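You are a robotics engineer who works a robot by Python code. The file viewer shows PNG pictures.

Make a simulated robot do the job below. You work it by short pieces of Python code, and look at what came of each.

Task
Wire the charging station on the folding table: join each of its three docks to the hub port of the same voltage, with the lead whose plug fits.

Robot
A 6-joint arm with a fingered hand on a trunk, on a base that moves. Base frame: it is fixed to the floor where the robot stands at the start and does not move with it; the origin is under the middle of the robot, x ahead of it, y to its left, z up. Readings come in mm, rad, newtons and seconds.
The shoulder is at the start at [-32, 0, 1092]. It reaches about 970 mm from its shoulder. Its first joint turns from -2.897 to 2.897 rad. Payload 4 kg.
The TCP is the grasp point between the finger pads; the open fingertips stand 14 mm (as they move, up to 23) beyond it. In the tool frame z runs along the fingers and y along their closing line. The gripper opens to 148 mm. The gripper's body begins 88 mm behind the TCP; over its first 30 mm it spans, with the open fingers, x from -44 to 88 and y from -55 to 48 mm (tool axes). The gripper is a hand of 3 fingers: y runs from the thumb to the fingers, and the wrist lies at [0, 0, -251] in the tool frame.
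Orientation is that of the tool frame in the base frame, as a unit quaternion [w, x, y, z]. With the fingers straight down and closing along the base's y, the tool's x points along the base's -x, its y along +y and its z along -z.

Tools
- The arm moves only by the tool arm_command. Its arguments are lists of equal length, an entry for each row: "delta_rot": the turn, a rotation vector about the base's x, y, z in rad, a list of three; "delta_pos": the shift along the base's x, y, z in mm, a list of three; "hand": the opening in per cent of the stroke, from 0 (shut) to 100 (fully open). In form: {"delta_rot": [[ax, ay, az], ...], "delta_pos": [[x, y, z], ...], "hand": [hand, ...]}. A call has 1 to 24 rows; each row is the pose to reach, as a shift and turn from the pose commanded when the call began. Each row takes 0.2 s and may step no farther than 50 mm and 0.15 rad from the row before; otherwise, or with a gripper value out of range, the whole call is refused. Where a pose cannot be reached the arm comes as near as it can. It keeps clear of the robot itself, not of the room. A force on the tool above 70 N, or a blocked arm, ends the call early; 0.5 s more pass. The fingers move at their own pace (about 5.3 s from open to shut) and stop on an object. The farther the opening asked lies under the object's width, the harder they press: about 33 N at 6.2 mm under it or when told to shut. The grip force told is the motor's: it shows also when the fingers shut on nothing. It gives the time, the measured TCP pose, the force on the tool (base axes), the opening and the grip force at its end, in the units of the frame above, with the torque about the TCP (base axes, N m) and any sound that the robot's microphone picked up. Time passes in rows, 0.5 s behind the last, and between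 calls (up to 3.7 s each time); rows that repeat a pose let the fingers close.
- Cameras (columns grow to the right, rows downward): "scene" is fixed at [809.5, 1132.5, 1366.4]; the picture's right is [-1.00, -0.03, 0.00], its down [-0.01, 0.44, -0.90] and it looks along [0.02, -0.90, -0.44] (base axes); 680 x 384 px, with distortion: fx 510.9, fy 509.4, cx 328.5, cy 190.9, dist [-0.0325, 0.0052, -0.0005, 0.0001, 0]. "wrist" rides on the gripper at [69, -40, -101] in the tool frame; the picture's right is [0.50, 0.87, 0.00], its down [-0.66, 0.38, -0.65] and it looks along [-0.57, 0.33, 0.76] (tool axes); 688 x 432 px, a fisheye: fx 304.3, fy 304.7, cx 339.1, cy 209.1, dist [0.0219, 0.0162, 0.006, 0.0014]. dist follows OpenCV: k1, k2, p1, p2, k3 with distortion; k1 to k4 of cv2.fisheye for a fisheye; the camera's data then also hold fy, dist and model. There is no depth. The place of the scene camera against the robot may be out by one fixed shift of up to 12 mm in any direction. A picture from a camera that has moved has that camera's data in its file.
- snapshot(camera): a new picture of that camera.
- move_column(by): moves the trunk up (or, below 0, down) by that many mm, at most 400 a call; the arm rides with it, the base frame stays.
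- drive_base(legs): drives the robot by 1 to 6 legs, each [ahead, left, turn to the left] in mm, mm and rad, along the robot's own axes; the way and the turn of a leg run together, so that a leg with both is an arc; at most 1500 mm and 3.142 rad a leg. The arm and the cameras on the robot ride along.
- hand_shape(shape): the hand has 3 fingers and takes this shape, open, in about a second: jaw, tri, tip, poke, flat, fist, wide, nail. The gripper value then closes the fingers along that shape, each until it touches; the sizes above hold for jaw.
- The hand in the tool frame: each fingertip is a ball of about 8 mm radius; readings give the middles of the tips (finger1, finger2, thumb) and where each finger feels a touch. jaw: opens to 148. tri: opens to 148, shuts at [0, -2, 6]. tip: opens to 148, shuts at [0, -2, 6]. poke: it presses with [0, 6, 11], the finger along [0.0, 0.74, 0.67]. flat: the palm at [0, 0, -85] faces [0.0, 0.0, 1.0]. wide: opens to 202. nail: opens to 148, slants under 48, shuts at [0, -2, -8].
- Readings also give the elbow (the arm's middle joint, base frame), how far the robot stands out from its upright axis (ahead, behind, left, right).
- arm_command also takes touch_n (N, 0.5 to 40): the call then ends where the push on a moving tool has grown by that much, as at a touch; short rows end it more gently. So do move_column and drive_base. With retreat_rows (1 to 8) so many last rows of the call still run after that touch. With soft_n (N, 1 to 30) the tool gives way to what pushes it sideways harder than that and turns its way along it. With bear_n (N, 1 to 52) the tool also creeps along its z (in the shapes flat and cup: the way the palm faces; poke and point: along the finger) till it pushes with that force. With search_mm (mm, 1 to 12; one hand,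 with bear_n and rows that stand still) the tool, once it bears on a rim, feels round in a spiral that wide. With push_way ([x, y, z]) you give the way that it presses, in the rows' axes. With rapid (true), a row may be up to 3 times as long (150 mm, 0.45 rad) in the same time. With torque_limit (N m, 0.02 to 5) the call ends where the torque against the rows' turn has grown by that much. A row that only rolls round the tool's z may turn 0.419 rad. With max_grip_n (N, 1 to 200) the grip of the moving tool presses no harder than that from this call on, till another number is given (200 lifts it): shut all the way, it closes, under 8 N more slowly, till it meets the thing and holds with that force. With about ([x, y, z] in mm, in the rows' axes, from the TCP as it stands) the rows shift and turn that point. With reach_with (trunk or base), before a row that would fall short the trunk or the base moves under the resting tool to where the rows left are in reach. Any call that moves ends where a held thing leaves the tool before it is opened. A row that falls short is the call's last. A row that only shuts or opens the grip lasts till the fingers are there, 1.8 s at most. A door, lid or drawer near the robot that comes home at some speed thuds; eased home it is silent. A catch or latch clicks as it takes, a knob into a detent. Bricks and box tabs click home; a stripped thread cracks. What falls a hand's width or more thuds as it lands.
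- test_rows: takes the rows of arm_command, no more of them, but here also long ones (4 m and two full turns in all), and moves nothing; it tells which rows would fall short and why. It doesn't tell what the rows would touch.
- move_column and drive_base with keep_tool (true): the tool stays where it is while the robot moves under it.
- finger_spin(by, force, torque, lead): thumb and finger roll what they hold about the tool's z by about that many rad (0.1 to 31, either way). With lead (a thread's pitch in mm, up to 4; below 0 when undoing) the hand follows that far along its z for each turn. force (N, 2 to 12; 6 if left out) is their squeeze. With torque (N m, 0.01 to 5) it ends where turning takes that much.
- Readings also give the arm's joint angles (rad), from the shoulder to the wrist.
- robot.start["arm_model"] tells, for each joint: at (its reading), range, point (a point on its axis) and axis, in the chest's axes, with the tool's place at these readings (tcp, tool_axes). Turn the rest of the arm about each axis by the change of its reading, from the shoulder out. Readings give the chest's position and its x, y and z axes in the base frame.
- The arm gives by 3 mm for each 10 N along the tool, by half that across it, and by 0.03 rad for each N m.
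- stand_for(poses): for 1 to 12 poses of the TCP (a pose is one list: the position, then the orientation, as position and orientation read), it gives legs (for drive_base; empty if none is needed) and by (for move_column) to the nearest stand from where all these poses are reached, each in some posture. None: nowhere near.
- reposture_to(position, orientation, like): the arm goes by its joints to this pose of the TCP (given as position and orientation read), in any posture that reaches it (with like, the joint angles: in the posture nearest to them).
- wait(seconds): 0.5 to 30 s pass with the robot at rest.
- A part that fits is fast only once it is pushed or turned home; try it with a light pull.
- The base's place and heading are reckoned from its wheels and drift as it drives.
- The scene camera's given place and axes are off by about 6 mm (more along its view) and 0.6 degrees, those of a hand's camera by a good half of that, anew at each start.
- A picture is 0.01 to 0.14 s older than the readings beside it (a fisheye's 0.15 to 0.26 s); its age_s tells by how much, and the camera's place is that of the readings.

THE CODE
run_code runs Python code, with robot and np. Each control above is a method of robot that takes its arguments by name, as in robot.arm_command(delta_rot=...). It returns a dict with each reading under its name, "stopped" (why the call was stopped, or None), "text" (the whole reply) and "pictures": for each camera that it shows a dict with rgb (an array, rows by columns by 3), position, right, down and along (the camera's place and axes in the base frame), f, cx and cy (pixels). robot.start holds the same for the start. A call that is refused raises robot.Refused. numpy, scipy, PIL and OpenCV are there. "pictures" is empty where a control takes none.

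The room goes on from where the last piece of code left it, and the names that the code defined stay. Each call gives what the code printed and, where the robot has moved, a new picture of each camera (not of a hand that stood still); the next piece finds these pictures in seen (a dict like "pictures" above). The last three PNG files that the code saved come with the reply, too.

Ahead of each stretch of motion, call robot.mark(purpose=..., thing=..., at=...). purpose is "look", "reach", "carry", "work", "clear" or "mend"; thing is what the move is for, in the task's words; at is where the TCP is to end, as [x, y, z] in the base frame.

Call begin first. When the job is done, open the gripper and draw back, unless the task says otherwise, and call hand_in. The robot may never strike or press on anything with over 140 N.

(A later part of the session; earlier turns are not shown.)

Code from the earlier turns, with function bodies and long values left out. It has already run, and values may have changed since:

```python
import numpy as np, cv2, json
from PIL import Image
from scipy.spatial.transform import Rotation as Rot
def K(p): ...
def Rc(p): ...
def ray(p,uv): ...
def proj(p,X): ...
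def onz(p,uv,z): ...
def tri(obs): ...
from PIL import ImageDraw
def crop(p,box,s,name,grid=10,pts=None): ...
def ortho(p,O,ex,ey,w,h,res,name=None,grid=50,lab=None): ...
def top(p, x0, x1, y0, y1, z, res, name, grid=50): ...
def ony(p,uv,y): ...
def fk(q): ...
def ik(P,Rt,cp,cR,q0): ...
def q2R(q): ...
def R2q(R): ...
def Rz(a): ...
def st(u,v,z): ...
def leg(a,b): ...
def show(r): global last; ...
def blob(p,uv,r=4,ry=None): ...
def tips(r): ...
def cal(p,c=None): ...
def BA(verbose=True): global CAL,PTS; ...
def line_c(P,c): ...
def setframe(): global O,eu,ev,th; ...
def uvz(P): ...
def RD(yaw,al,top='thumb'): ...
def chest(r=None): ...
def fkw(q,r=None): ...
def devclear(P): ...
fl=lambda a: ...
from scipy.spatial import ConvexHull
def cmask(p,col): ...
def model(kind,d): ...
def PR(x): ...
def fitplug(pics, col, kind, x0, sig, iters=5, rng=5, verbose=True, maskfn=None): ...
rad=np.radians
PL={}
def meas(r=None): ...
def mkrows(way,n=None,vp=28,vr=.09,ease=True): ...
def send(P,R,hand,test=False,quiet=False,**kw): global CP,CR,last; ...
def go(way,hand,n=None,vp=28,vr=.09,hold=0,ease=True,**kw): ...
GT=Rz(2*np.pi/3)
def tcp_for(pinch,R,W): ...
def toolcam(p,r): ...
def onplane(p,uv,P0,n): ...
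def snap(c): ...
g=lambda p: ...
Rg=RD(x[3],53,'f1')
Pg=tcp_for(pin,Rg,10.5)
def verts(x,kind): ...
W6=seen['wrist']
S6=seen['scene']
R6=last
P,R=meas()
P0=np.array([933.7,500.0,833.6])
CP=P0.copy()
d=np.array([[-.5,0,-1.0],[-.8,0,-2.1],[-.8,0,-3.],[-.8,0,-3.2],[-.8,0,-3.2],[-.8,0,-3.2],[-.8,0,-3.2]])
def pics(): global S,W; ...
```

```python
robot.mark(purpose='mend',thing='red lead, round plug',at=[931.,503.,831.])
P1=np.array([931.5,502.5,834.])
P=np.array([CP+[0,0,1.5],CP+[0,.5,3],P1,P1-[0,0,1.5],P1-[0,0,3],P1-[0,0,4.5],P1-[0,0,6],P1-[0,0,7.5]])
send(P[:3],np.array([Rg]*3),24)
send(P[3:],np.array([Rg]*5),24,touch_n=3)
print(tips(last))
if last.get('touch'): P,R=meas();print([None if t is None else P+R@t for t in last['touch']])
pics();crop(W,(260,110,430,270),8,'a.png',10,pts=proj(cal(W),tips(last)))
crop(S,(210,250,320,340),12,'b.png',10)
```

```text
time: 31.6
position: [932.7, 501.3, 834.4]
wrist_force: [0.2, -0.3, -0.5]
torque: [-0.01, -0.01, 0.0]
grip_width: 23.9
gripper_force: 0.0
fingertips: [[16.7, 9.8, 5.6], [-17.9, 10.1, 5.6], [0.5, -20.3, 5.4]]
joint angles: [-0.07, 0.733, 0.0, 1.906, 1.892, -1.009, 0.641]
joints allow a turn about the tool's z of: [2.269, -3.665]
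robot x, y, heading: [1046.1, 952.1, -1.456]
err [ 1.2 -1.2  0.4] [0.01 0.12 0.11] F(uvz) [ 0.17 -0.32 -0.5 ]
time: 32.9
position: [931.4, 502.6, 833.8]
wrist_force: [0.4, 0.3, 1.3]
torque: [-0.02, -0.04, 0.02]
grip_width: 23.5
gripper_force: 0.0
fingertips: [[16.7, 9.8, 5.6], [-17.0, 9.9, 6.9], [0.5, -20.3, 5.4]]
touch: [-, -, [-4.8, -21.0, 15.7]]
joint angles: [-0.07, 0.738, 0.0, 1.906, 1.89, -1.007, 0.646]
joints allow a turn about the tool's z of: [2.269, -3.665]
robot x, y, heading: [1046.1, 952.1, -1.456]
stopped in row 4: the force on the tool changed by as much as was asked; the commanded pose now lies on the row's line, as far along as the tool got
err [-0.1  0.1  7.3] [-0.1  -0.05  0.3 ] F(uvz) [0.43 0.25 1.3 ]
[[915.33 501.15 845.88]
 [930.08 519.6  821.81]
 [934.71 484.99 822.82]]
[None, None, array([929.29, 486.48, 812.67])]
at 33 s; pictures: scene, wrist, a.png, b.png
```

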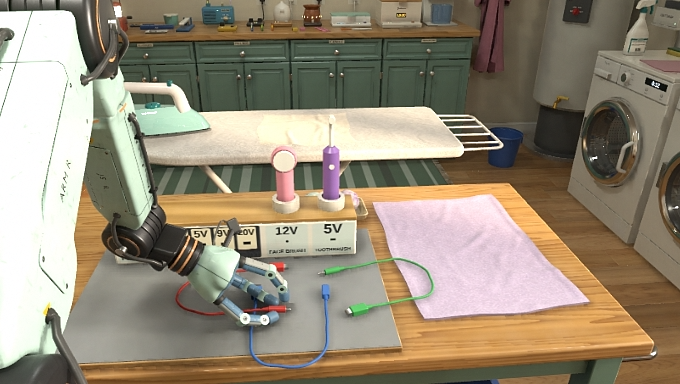

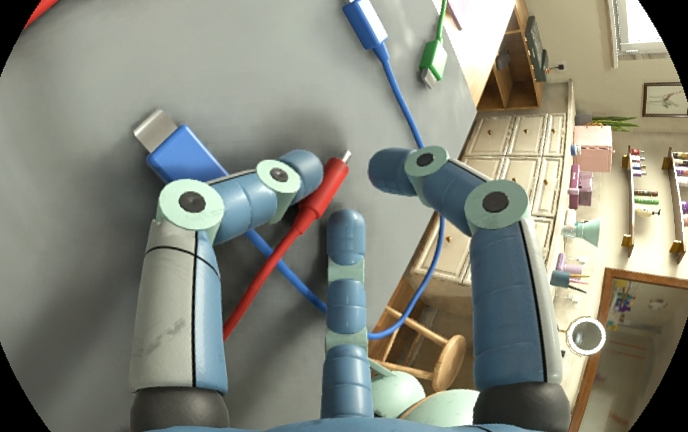

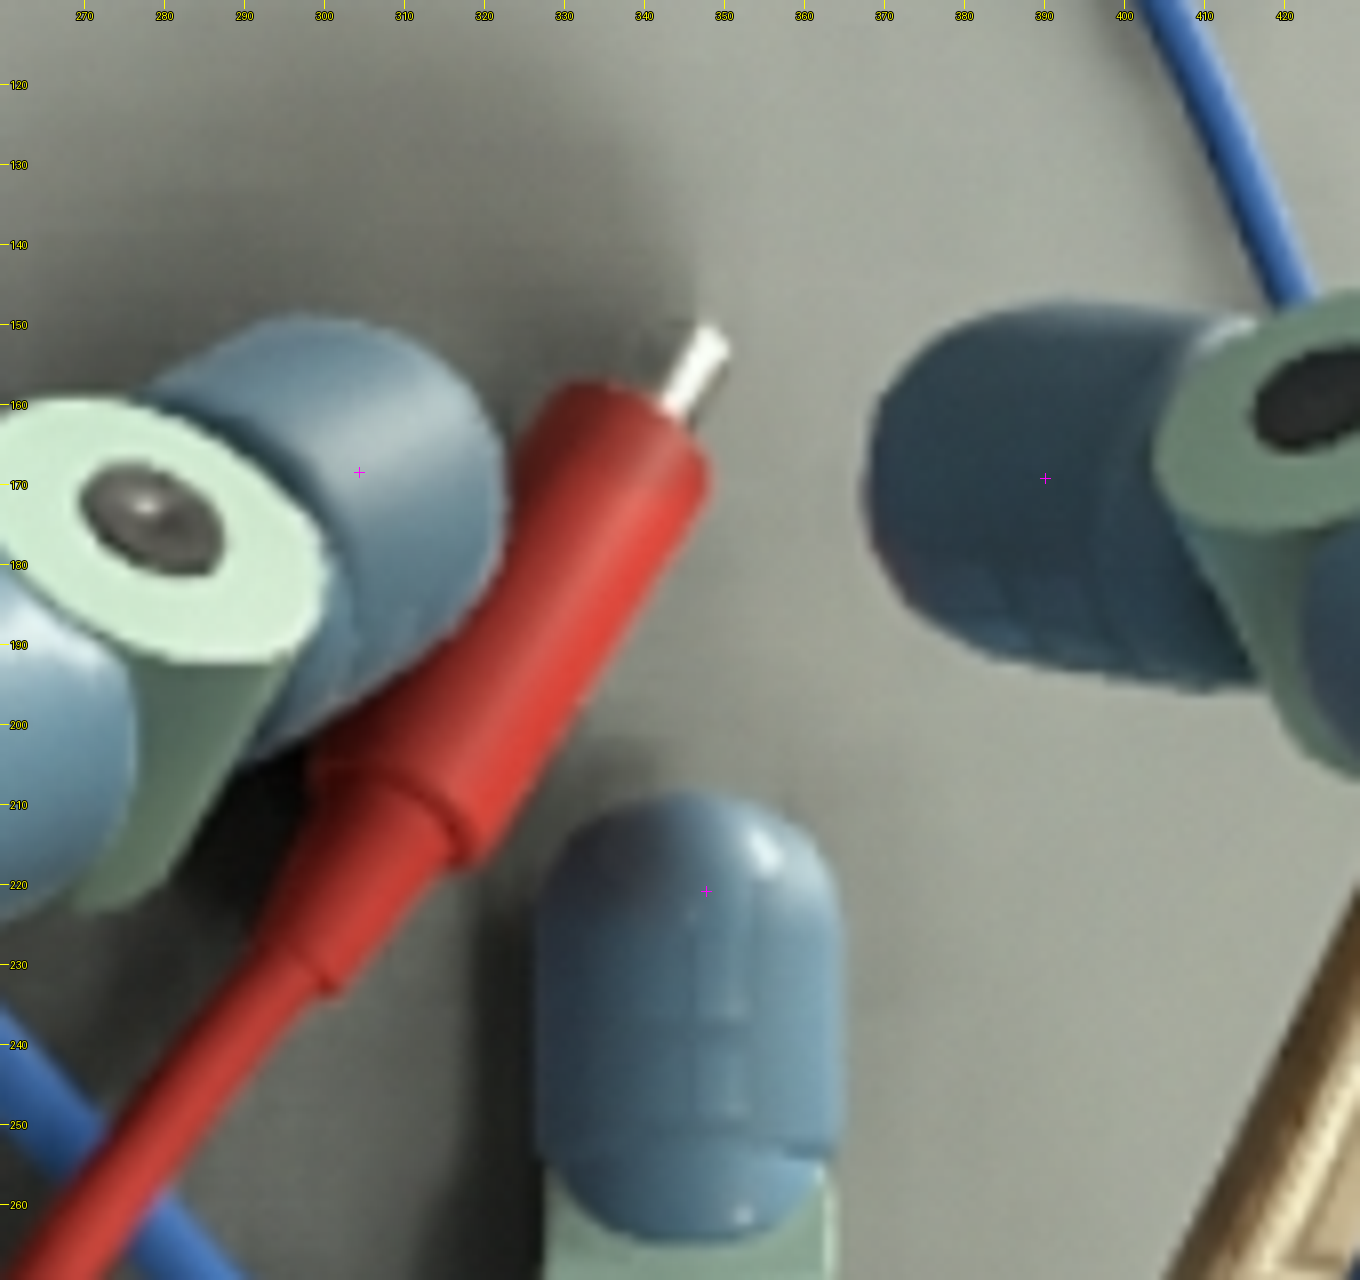

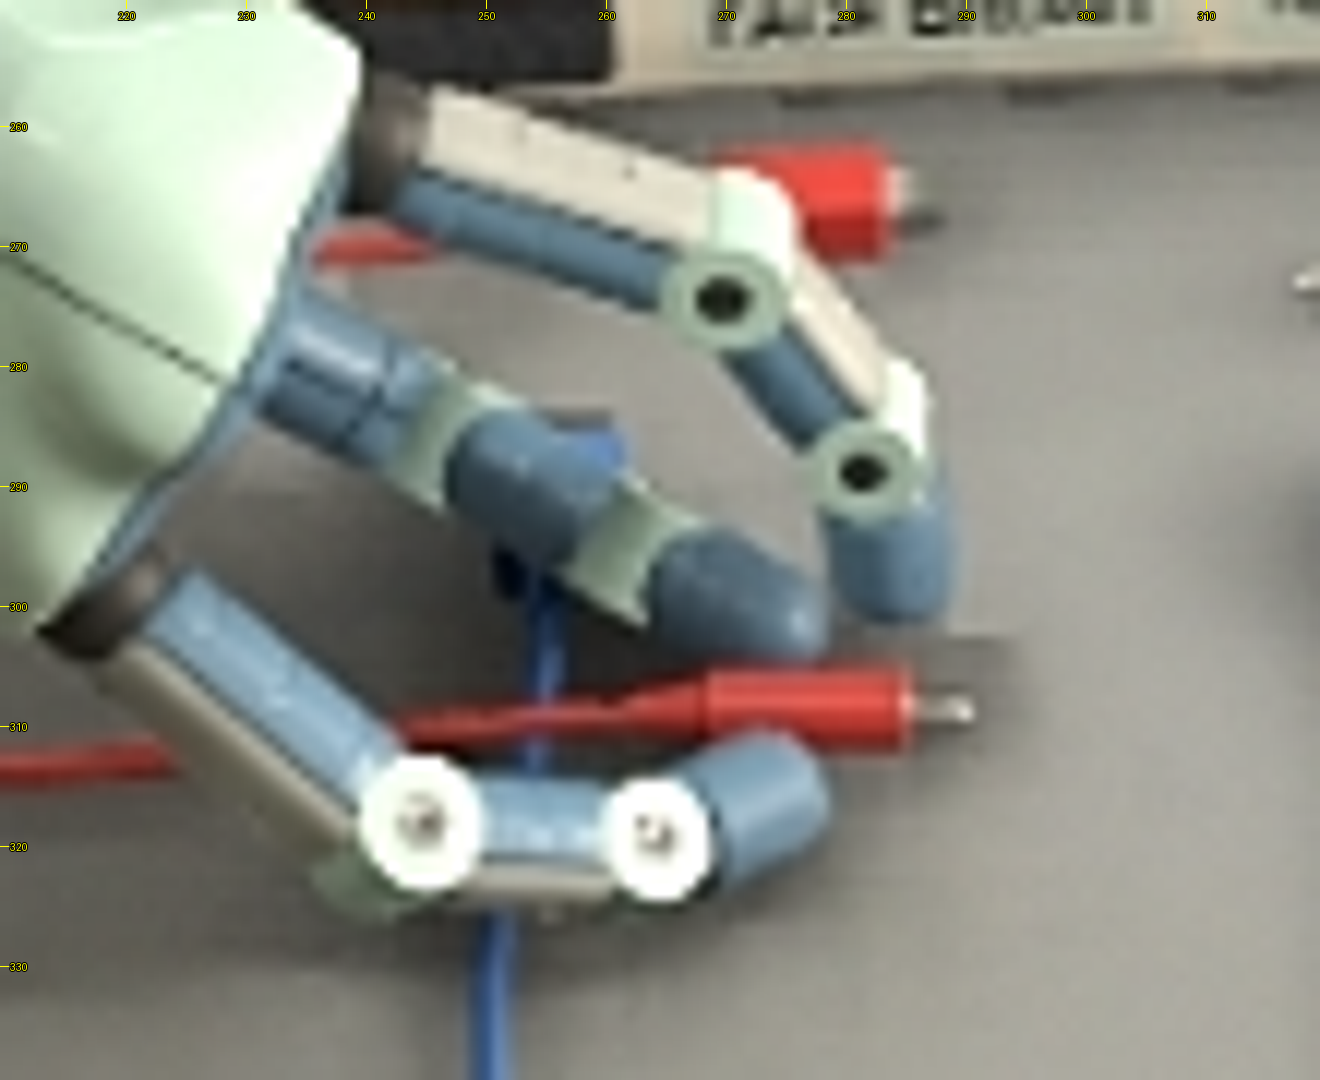

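```python
P0=CP.copy();CR=Rg.copy()
d=np.array([[0,-.5,-1.3],[0,-1,-2.1],[0,-1.2,-2.8],[0,-1.2,-3.3],[0,-1.2,-3.5],[0,-1.2,-3.5],[0,-1.2,-3.5]])
send(P0+d,np.array([Rg]*7),[24,20.5,17,17,12.5,12.5,12.5],max_grip_n=6)
def fing():
    T=tips(last);print('tips',T.tolist() and T.round(1).tolist(),'pair',np.linalg.norm(T[1]-T[2]).round(1),'G',(np.array(last['fingertips'])@GT).round(1).tolist())
    if last.get('touch'): P,R=meas();print('touch',[None if t is None else (P+R@t).round(1).tolist() for t in last['touch']])
fing()
pics();crop(W,(260,110,430,270),8,'a.png',10,pts=proj(cal(W),tips(last)))
crop(S,(210,250,320,340),12,'b.png',10)
```

```text
time: 34.9
position: [931.3, 500.2, 830.8]
wrist_force: [0.8, 1.0, 0.4]
mean force: [0.29, -0.01, 0.87]
torque: [-0.02, 0.02, -0.01]
grip_width: 14.9
gripper_force: 3.1
fingertips: [[9.6, 5.0, 3.1], [-9.6, 5.8, 4.1], [0.4, -12.5, 5.4]]
touch: [-, [-9.3, 0.0, 5.8], [-5.4, -8.3, 5.9]]
joint angles: [-0.068, 0.745, 0.0, 1.899, 1.887, -1.007, 0.646]
joints allow a turn about the tool's z of: [2.269, -3.665]
robot x, y, heading: [1046.1, 952.1, -1.456]
err [-0.1 -1.2  0.5] [0.01 0.12 0.11] F(uvz) [0.9  0.91 0.4 ]
tips [[922.4, 498.9, 837.6], [930.3, 510.0, 824.0], [931.6, 489.2, 822.8]] pair 20.9 G [[-0.5, -10.8, 3.1], [9.8, 5.4, 4.1], [-11.0, 5.9, 5.4]]
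touch [None, [931.0, 504.9, 820.9], [932.3, 495.8, 820.2]]
at 35 s; pictures: scene, wrist, a.png, b.png
```

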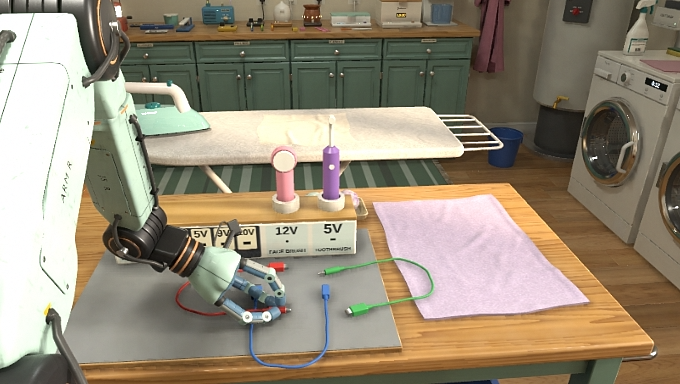

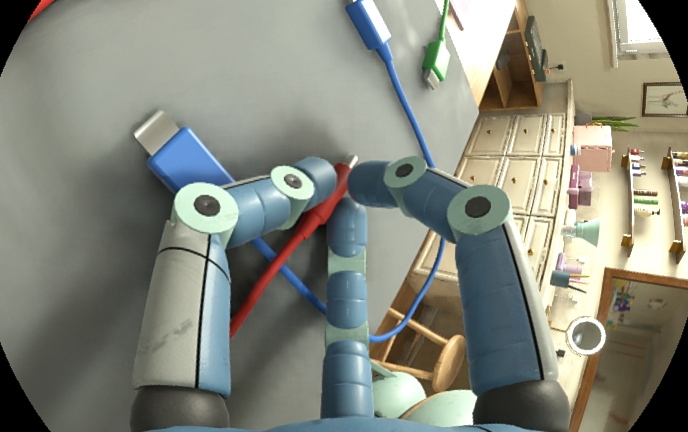

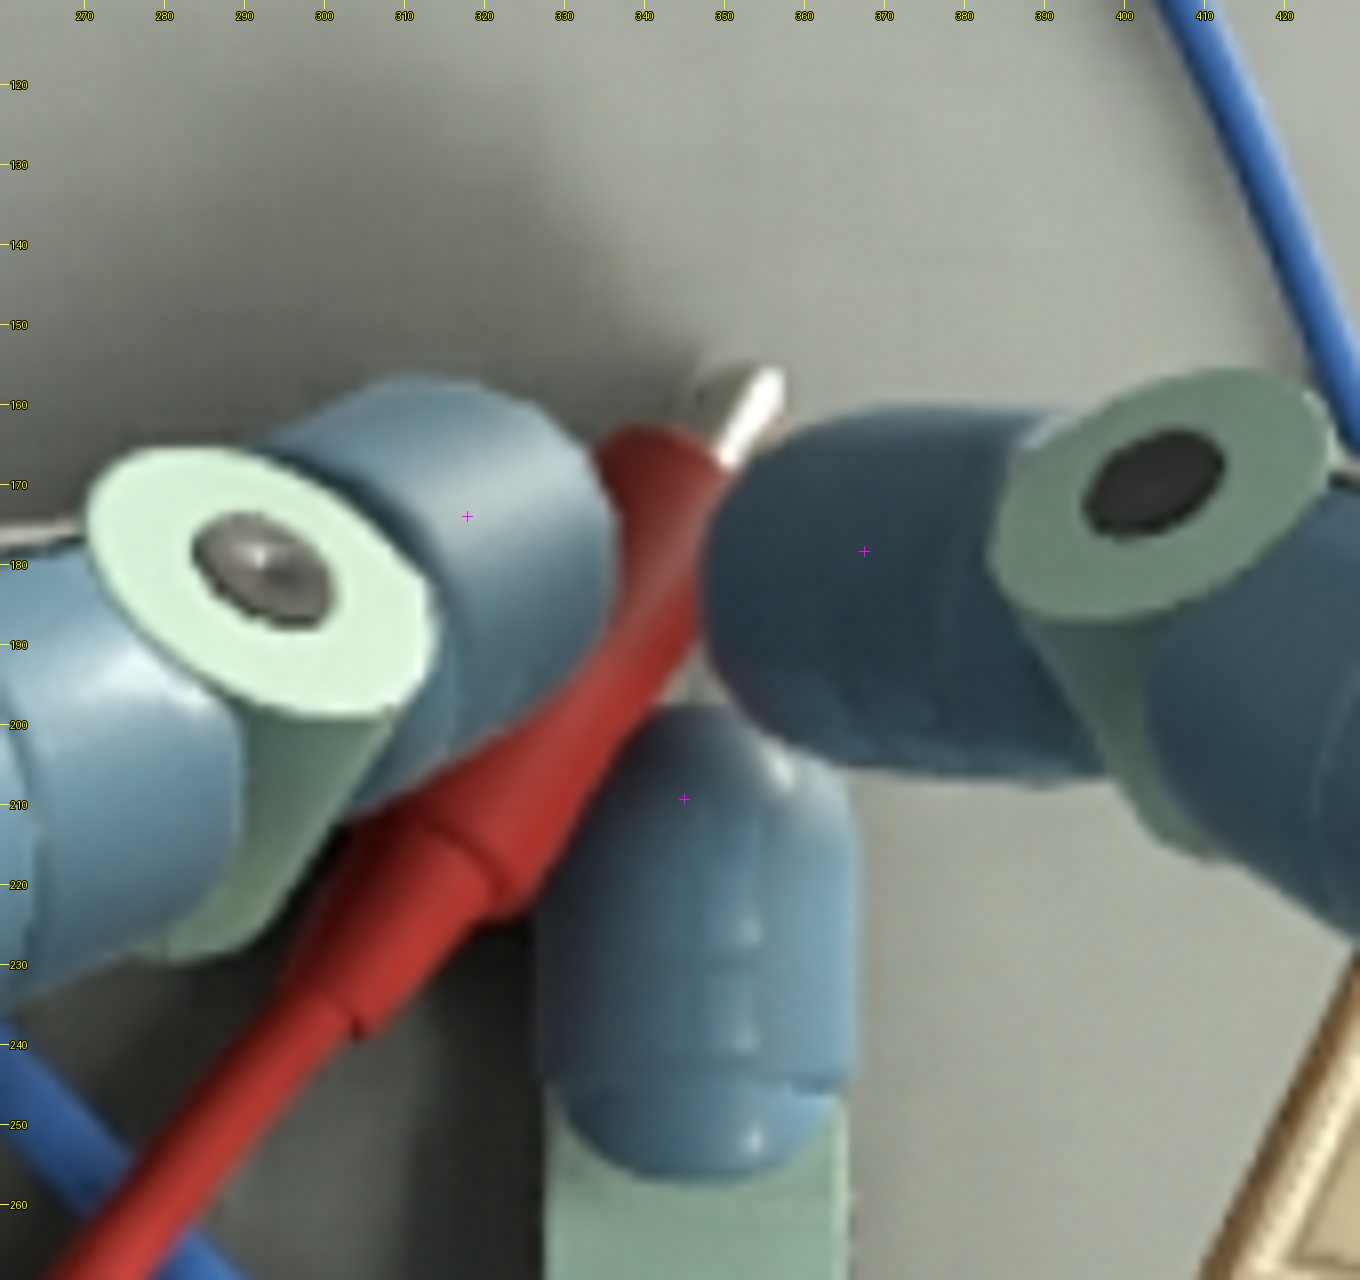

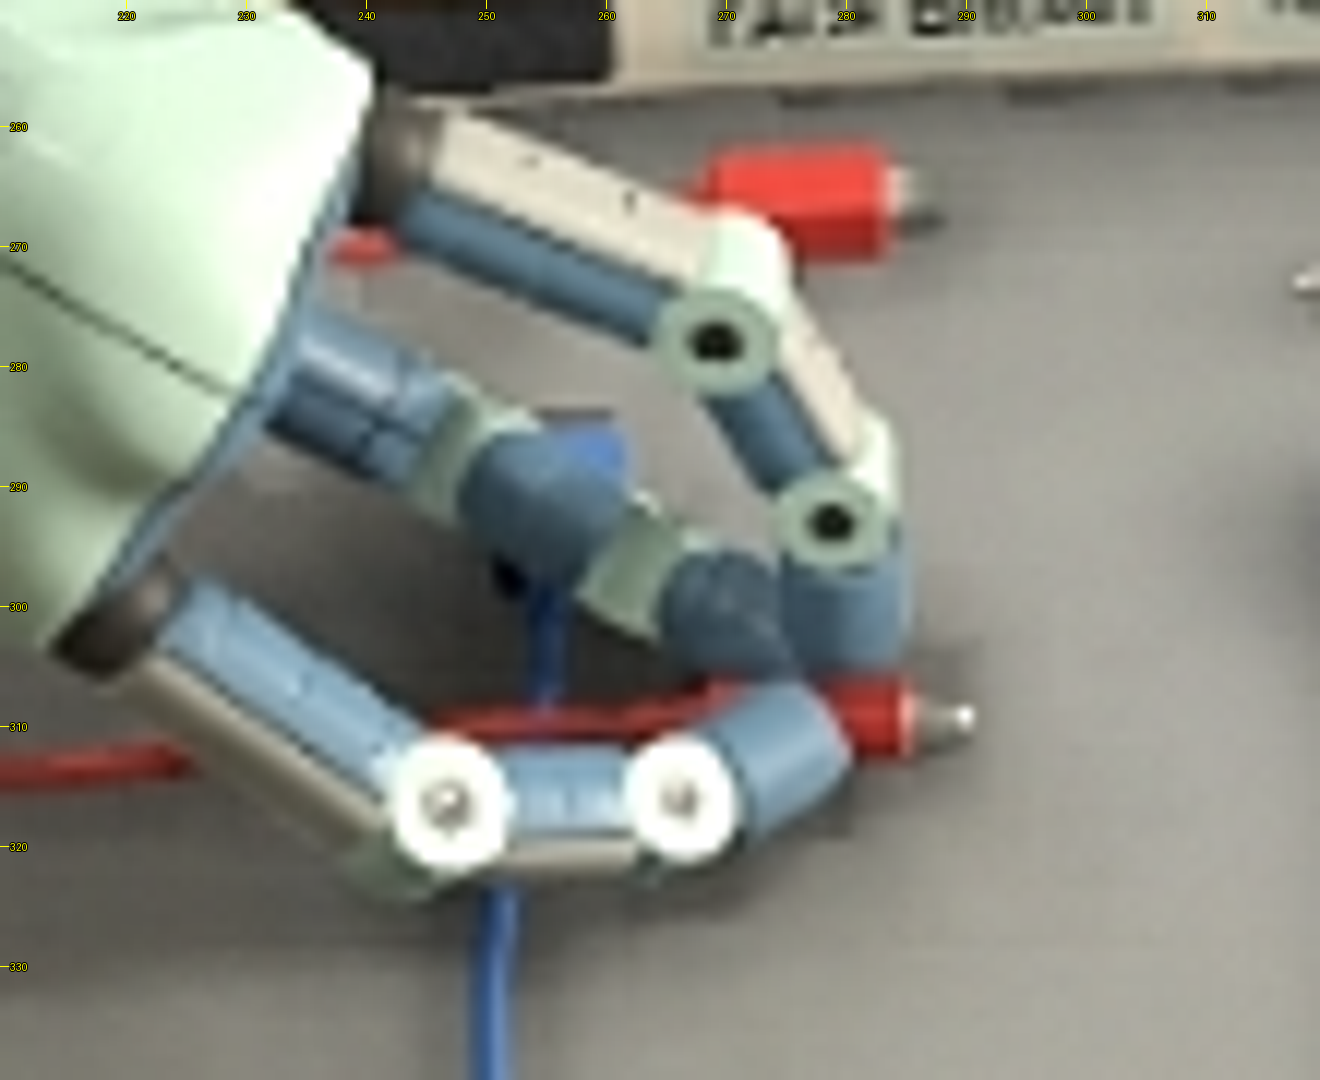

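```python
P0=CP.copy()
d=np.array([[0,0,-.8],[0,0,-1.6],[0,0,-2.4],[0,0,-2.4],[0,0,-2.4]])
send(P0+d,np.array([Rg]*5),12.5)
fing()
pics();crop(W,(260,110,430,270),8,'a.png',10,pts=proj(cal(W),tips(last)))
```

```text
time: 36.6
position: [931.6, 500.7, 828.7]
wrist_force: [1.6, 0.2, 5.0]
mean force: [1.11, 0.09, 5.71]
torque: [-0.09, -0.08, 0.02]
grip_width: 12.3
gripper_force: 1.9
fingertips: [[7.1, 3.7, 2.3], [-8.7, 6.5, 4.1], [-0.6, -11.9, 5.5]]
touch: [-, [-8.3, 1.6, 7.1], [-3.9, -10.0, 9.6]]
joint angles: [-0.068, 0.747, 0.0, 1.901, 1.883, -1.002, 0.653]
joints allow a turn about the tool's z of: [2.269, -3.665]
robot x, y, heading: [1046.1, 952.1, -1.456]
err [ 0.2 -0.7  0.8] [-0.31 -0.11  0.12] F(uvz) [1.61 0.02 5.  ]
tips [[925.0, 499.7, 833.7], [930.0, 510.5, 822.8], [932.1, 490.6, 820.3]] pair 20.2 G [[-0.3, -8.0, 2.3], [10.0, 4.3, 4.1], [-10.0, 6.5, 5.5]]
touch [None, [929.3, 506.0, 819.3], [929.7, 493.7, 816.3]]
at 37 s; pictures: scene, wrist, a.png
```

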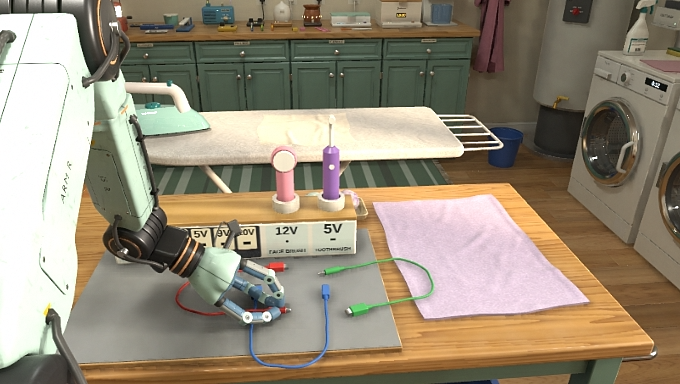

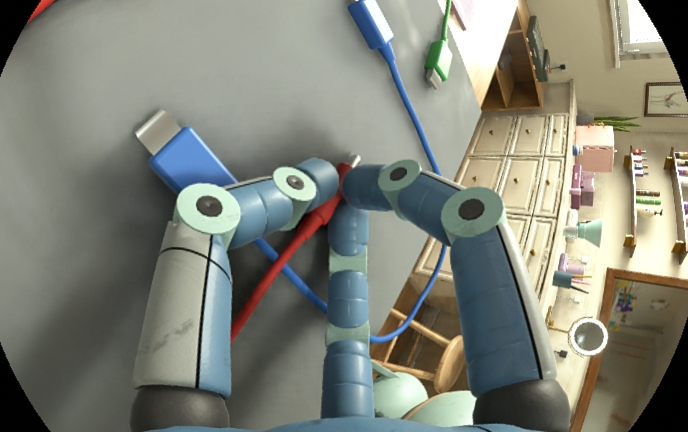

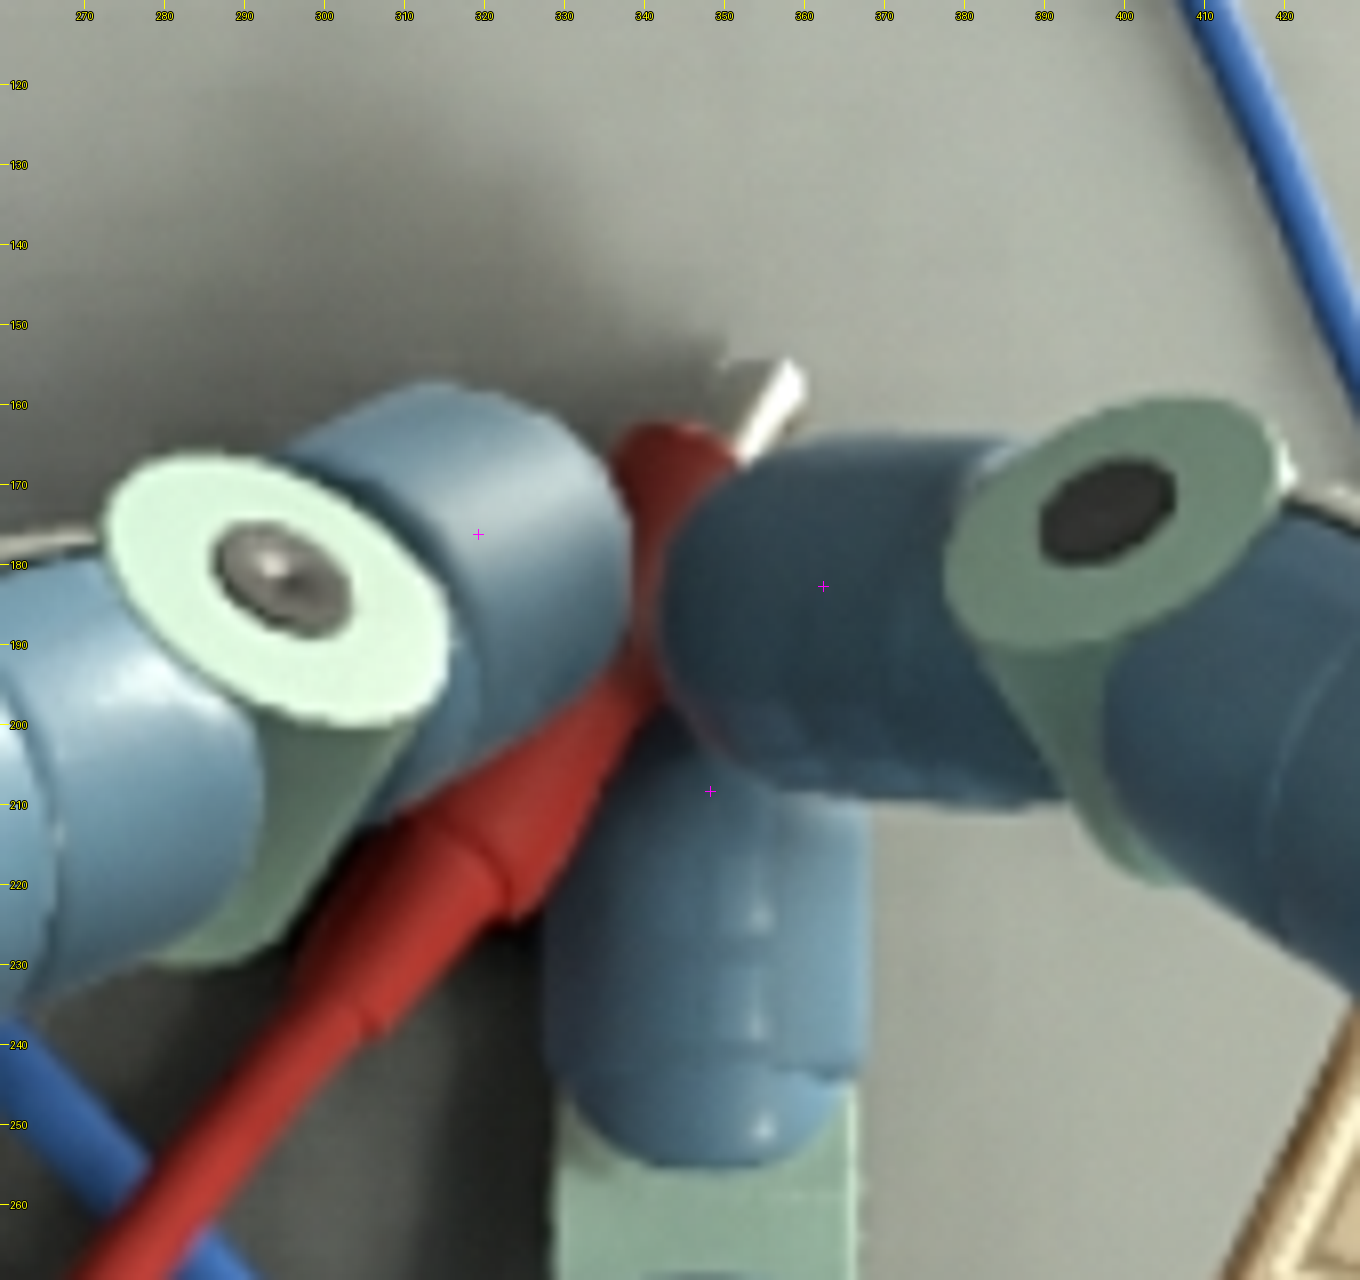

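```python
robot.mark(purpose='carry',thing='red lead, round plug, to the 9V dock',at=fl(st(405,25,862)))
P0=CP.copy()
d=np.array([[0,0,0],[0,0,0],[0,0,0],[0,0,2],[0,0,6],[0,0,11],[0,0,17.]])
send(P0+d,np.array([Rg]*7),9)
fing()
pics();crop(W,(260,110,430,270),8,'a.png',10,pts=proj(cal(W),tips(last)))
crop(S,(210,250,320,340),12,'b.png',10)
```

```text
time: 38.5
position: [931.5, 501.3, 844.5]
wrist_force: [0.0, 0.6, -0.3]
torque: [0.0, -0.01, 0.01]
grip_width: 12.4
gripper_force: 3.1
fingertips: [[7.1, 3.7, 2.3], [-8.8, 5.0, 3.6], [0.0, -12.9, 5.8]]
touch: [-, [-8.0, -0.5, 7.3], [-5.3, -7.8, 7.4]]
joint angles: [-0.07, 0.712, 0.0, 1.911, 1.901, -1.014, 0.621]
joints allow a turn about the tool's z of: [2.269, -3.491]
robot x, y, heading: [1046.1, 952.1, -1.456]
err [ 0.1 -0.1 -0.4] [-0.08  0.09  0.16] F(uvz) [ 0.07  0.6  -0.3 ]
tips [[924.9, 500.3, 849.5], [930.8, 510.0, 838.2], [931.8, 490.1, 835.9]] pair 20.1 G [[-0.3, -8.0, 2.3], [8.7, 5.1, 3.6], [-11.2, 6.4, 5.8]]
touch [None, [929.6, 504.7, 834.4], [931.1, 497.1, 833.3]]
at 39 s; pictures: scene, wrist, a.png, b.png
```

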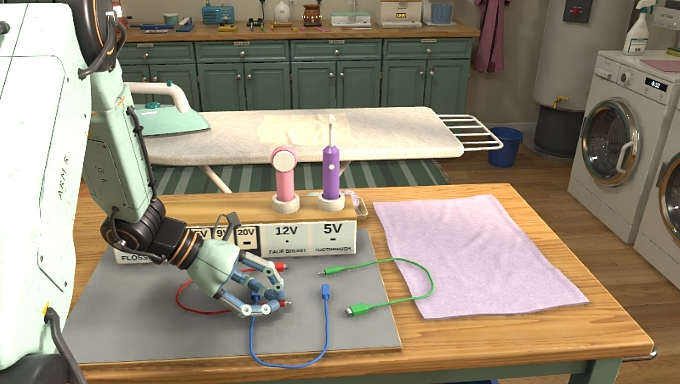

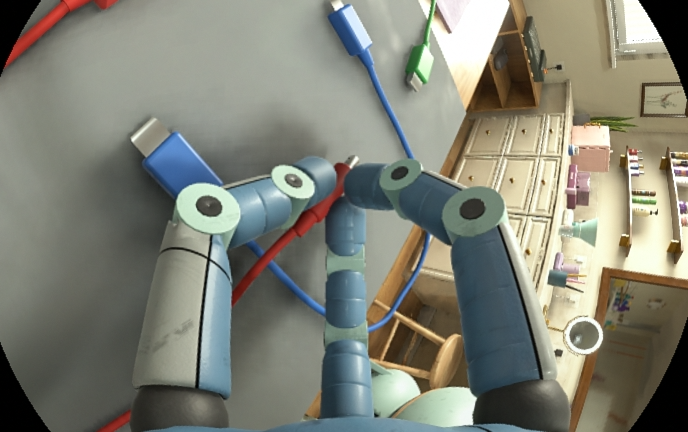

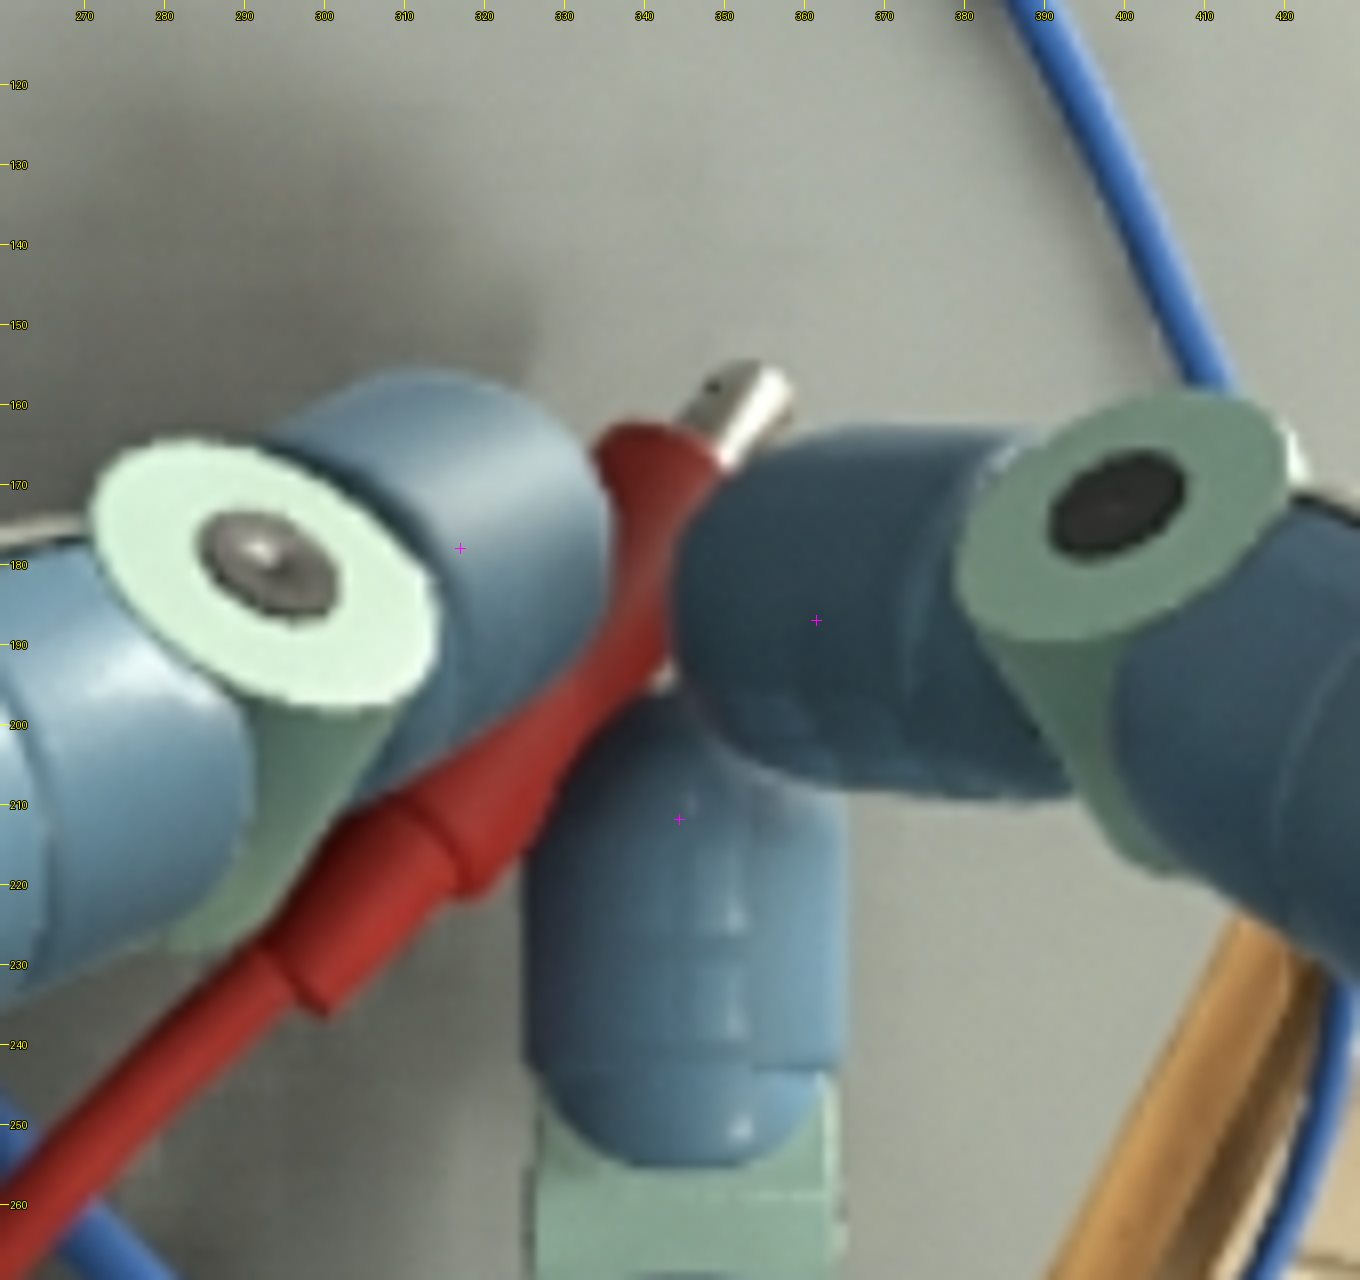

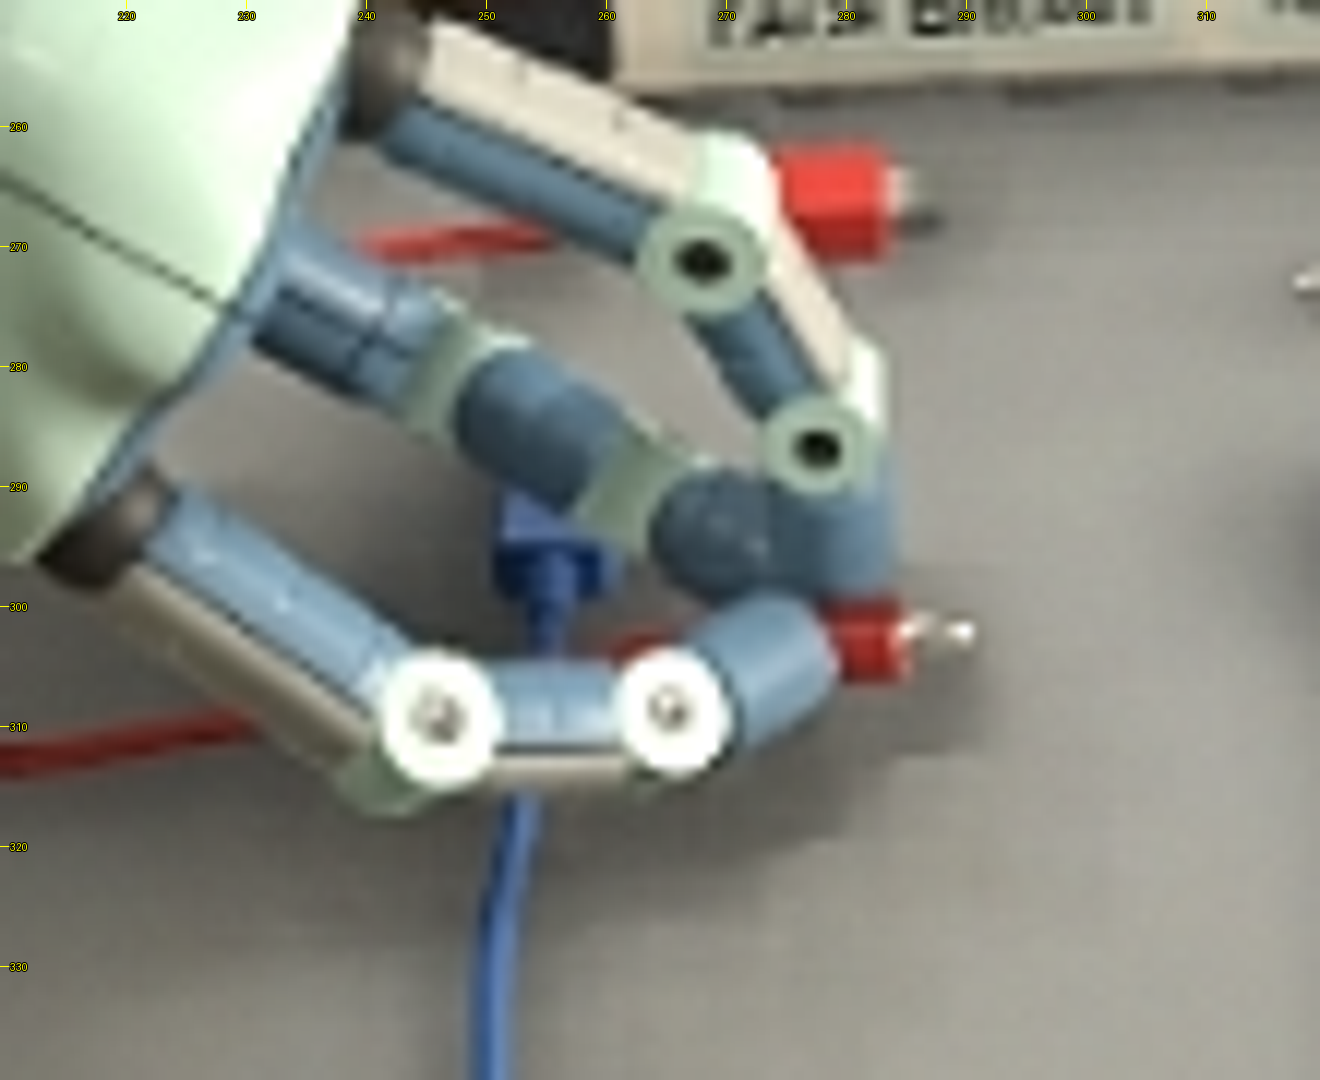

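```python
def fingermask(p):
    im=cv2.GaussianBlur(p['rgb'].astype(np.float32),(0,0),.8);r,g,b=im[...,0],im[...,1],im[...,2]
    m=((b-r>9)&(g>r+3)&((b-g)<0.9*(g-r)+8))|(im.max(2)<35)
    return cv2.dilate(m.astype(np.uint8),np.ones((5,5),np.uint8))>0
def mk(ps):
    M=[fingermask(p) for p in ps]
    return lambda i,c: not(0<=c[1]<M[i].shape[0]-1 and 0<=c[0]<M[i].shape[1]-1) or M[i][int(round(c[1])),int(round(c[0]))]
def outline(x,kind,pinL=9.5,pinW=5.5,pinH=None):
    R=PR(x);pts=[verts(x,kind)]
    pts.append(x[:3]+(model(kind,[pinL,pinW,pinH or pinW])+[x[6]/2+pinL/2,0,0])@R.T)
    return pts
def overlay(p,box,s_,name,shapes,pts=None,gamma=1):
    im=(255*(p['rgb']/255.)**gamma)
    crop(im,box,s_,name,10,pts=None if pts is None else proj(cal(p),pts));I=Image.open(name);d=ImageDraw.Draw(I)
    for V in shapes:
        uv=proj(cal(p),V);h=ConvexHull(uv).vertices;q=(uv[h]-box[:2]+.5)*s_
        d.line([tuple(a) for a in np.vstack([q,q[:1]])],fill=(255,255,0))
    I.save(name)
x=fitplug([W,S],'r','cyl',[927.5,501,833,rad(185),0,0,26.4,10.6,10.6],[3,3,3,.1,.2,.001,.3,.2,.2],maskfn=mk([W,S]))
overlay(W,(280,130,400,250),10,'a.png',outline(x,'cyl'),gamma=.7);overlay(S,(240,280,310,325),16,'b.png',outline(x,'cyl'),gamma=.7)
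W7,S7,R7=W,S,last
```

```text
r cyl [928.24 500.57 832.29] ypr [183.32  -0.92   0.  ] dims [26.62 10.56 10.6 ] n [21, 5] rms 0.59 sd [0.52 0.56 0.78] [2.52 3.65 0.06]
at 39 s; pictures: a.png, b.png
```

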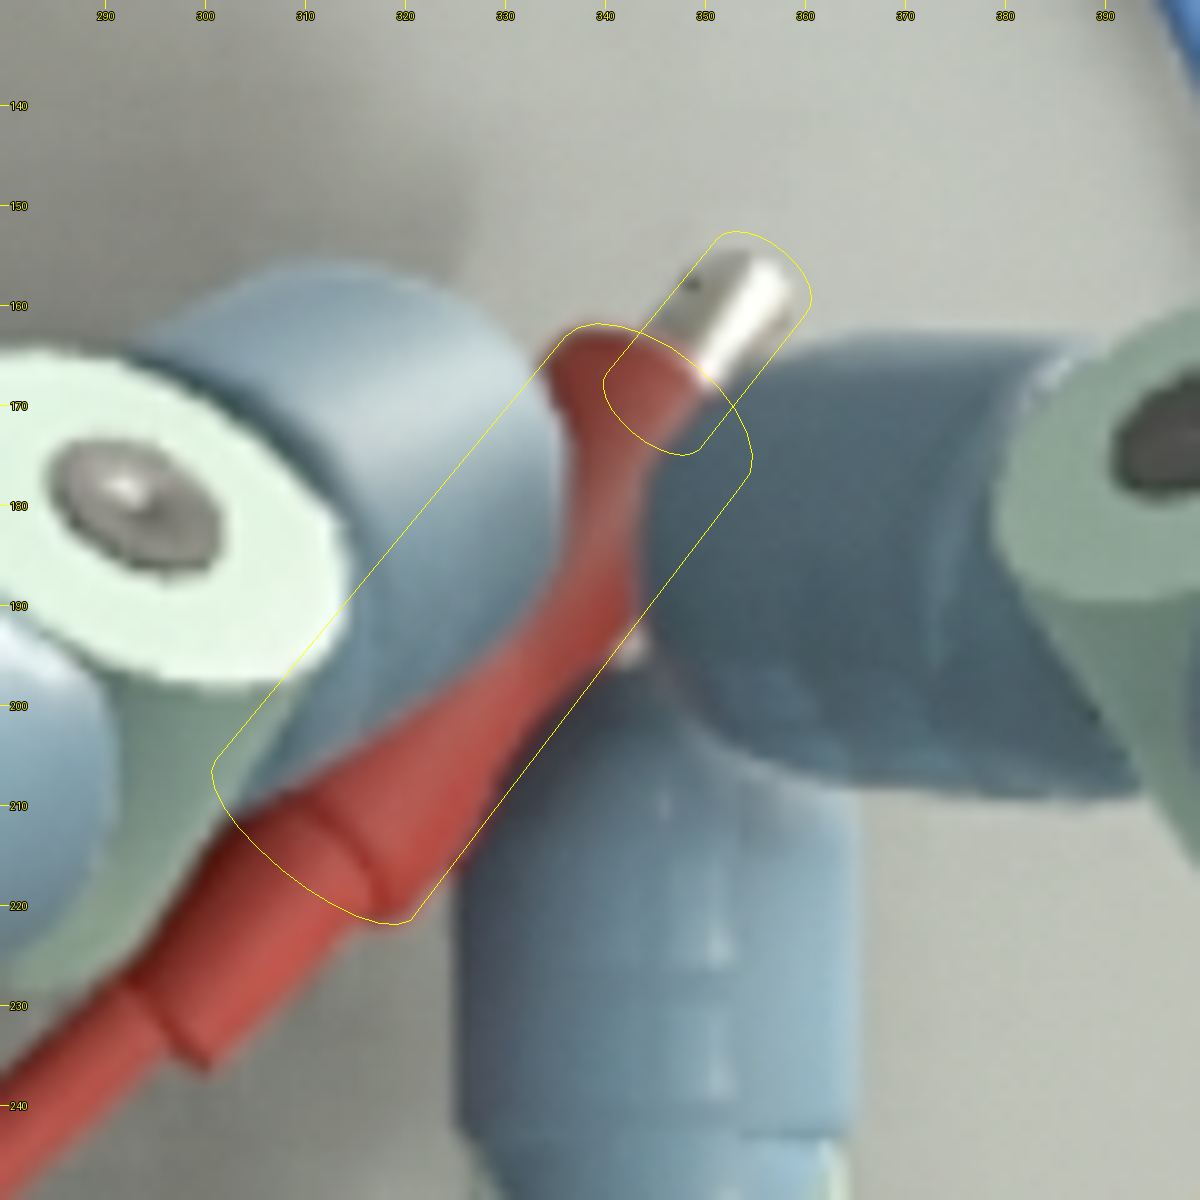

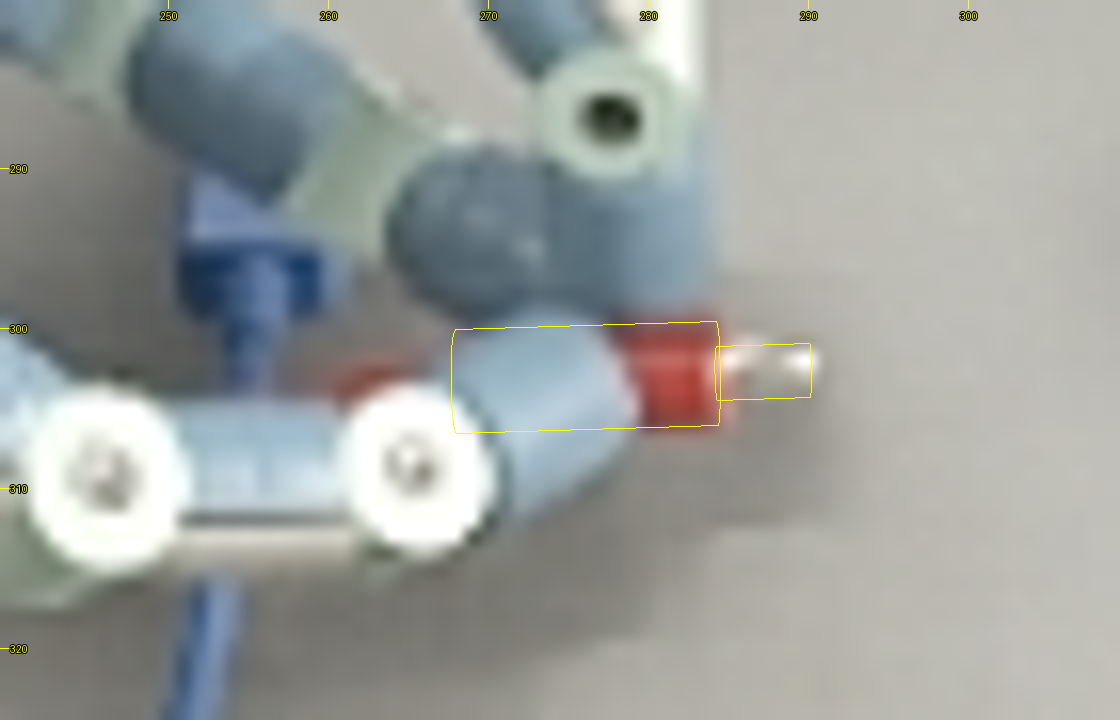

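```python
def intool(x,r=None):
    P,R=meas(r);return R.T@(x[:3]-P),R.T@PR(x)
def inworld(h,d,P=None,R=None):
    if P is None: P,R=meas()
    return np.r_[P+R@h[0],Rot.from_matrix(R@h[1]).as_euler('ZYX'),d]
HB=intool(x);dB=[26.5,10.6,10.6]
ins=0.115+1.5*np.pi
go([(st(200,165,880),RD(rad(195),53,'f1')),(st(330,165,880),RD(rad(240),53,'f1')),(st(400,110,872),RD(ins-.1,53,'f1'))],9,vp=22)
fing();pics();x=inworld(HB,dB);overlay(W,(280,130,400,250),10,'a.png',outline(x,'cyl',8.5),gamma=.7)
```

```text
time: 39.5
position: [954.7, 507.5, 862.1]
wrist_force: [-0.2, -0.6, 0.8]
torque: [-0.06, 0.03, 0.01]
grip_width: 11.3
gripper_force: 5.8
fingertips: [[7.8, 4.7, 4.0], [-8.8, 5.0, 3.6], [-0.7, -11.6, 5.1]]
joint angles: [-0.124, 0.649, 0.0, 1.986, 1.864, -1.009, 0.635]
joints allow a turn about the tool's z of: [2.269, -3.491]
robot x, y, heading: [1046.1, 952.1, -1.456]
stopped in row 3: the held thing left the tool; the commanded pose is now the measured one
err [-227.66   26.9    -9.9 ] [ -0.22   0.02 -80.65] F(uvz) [-0.26 -0.57  0.8 ]
tips [[946.1, 506.1, 867.0], [953.3, 516.1, 855.8], [956.2, 497.9, 853.9]] pair 18.5 G [[0.2, -9.1, 4.0], [8.7, 5.1, 3.6], [-9.7, 6.4, 5.1]]
at 39 s; pictures: scene, wrist, a.png
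```

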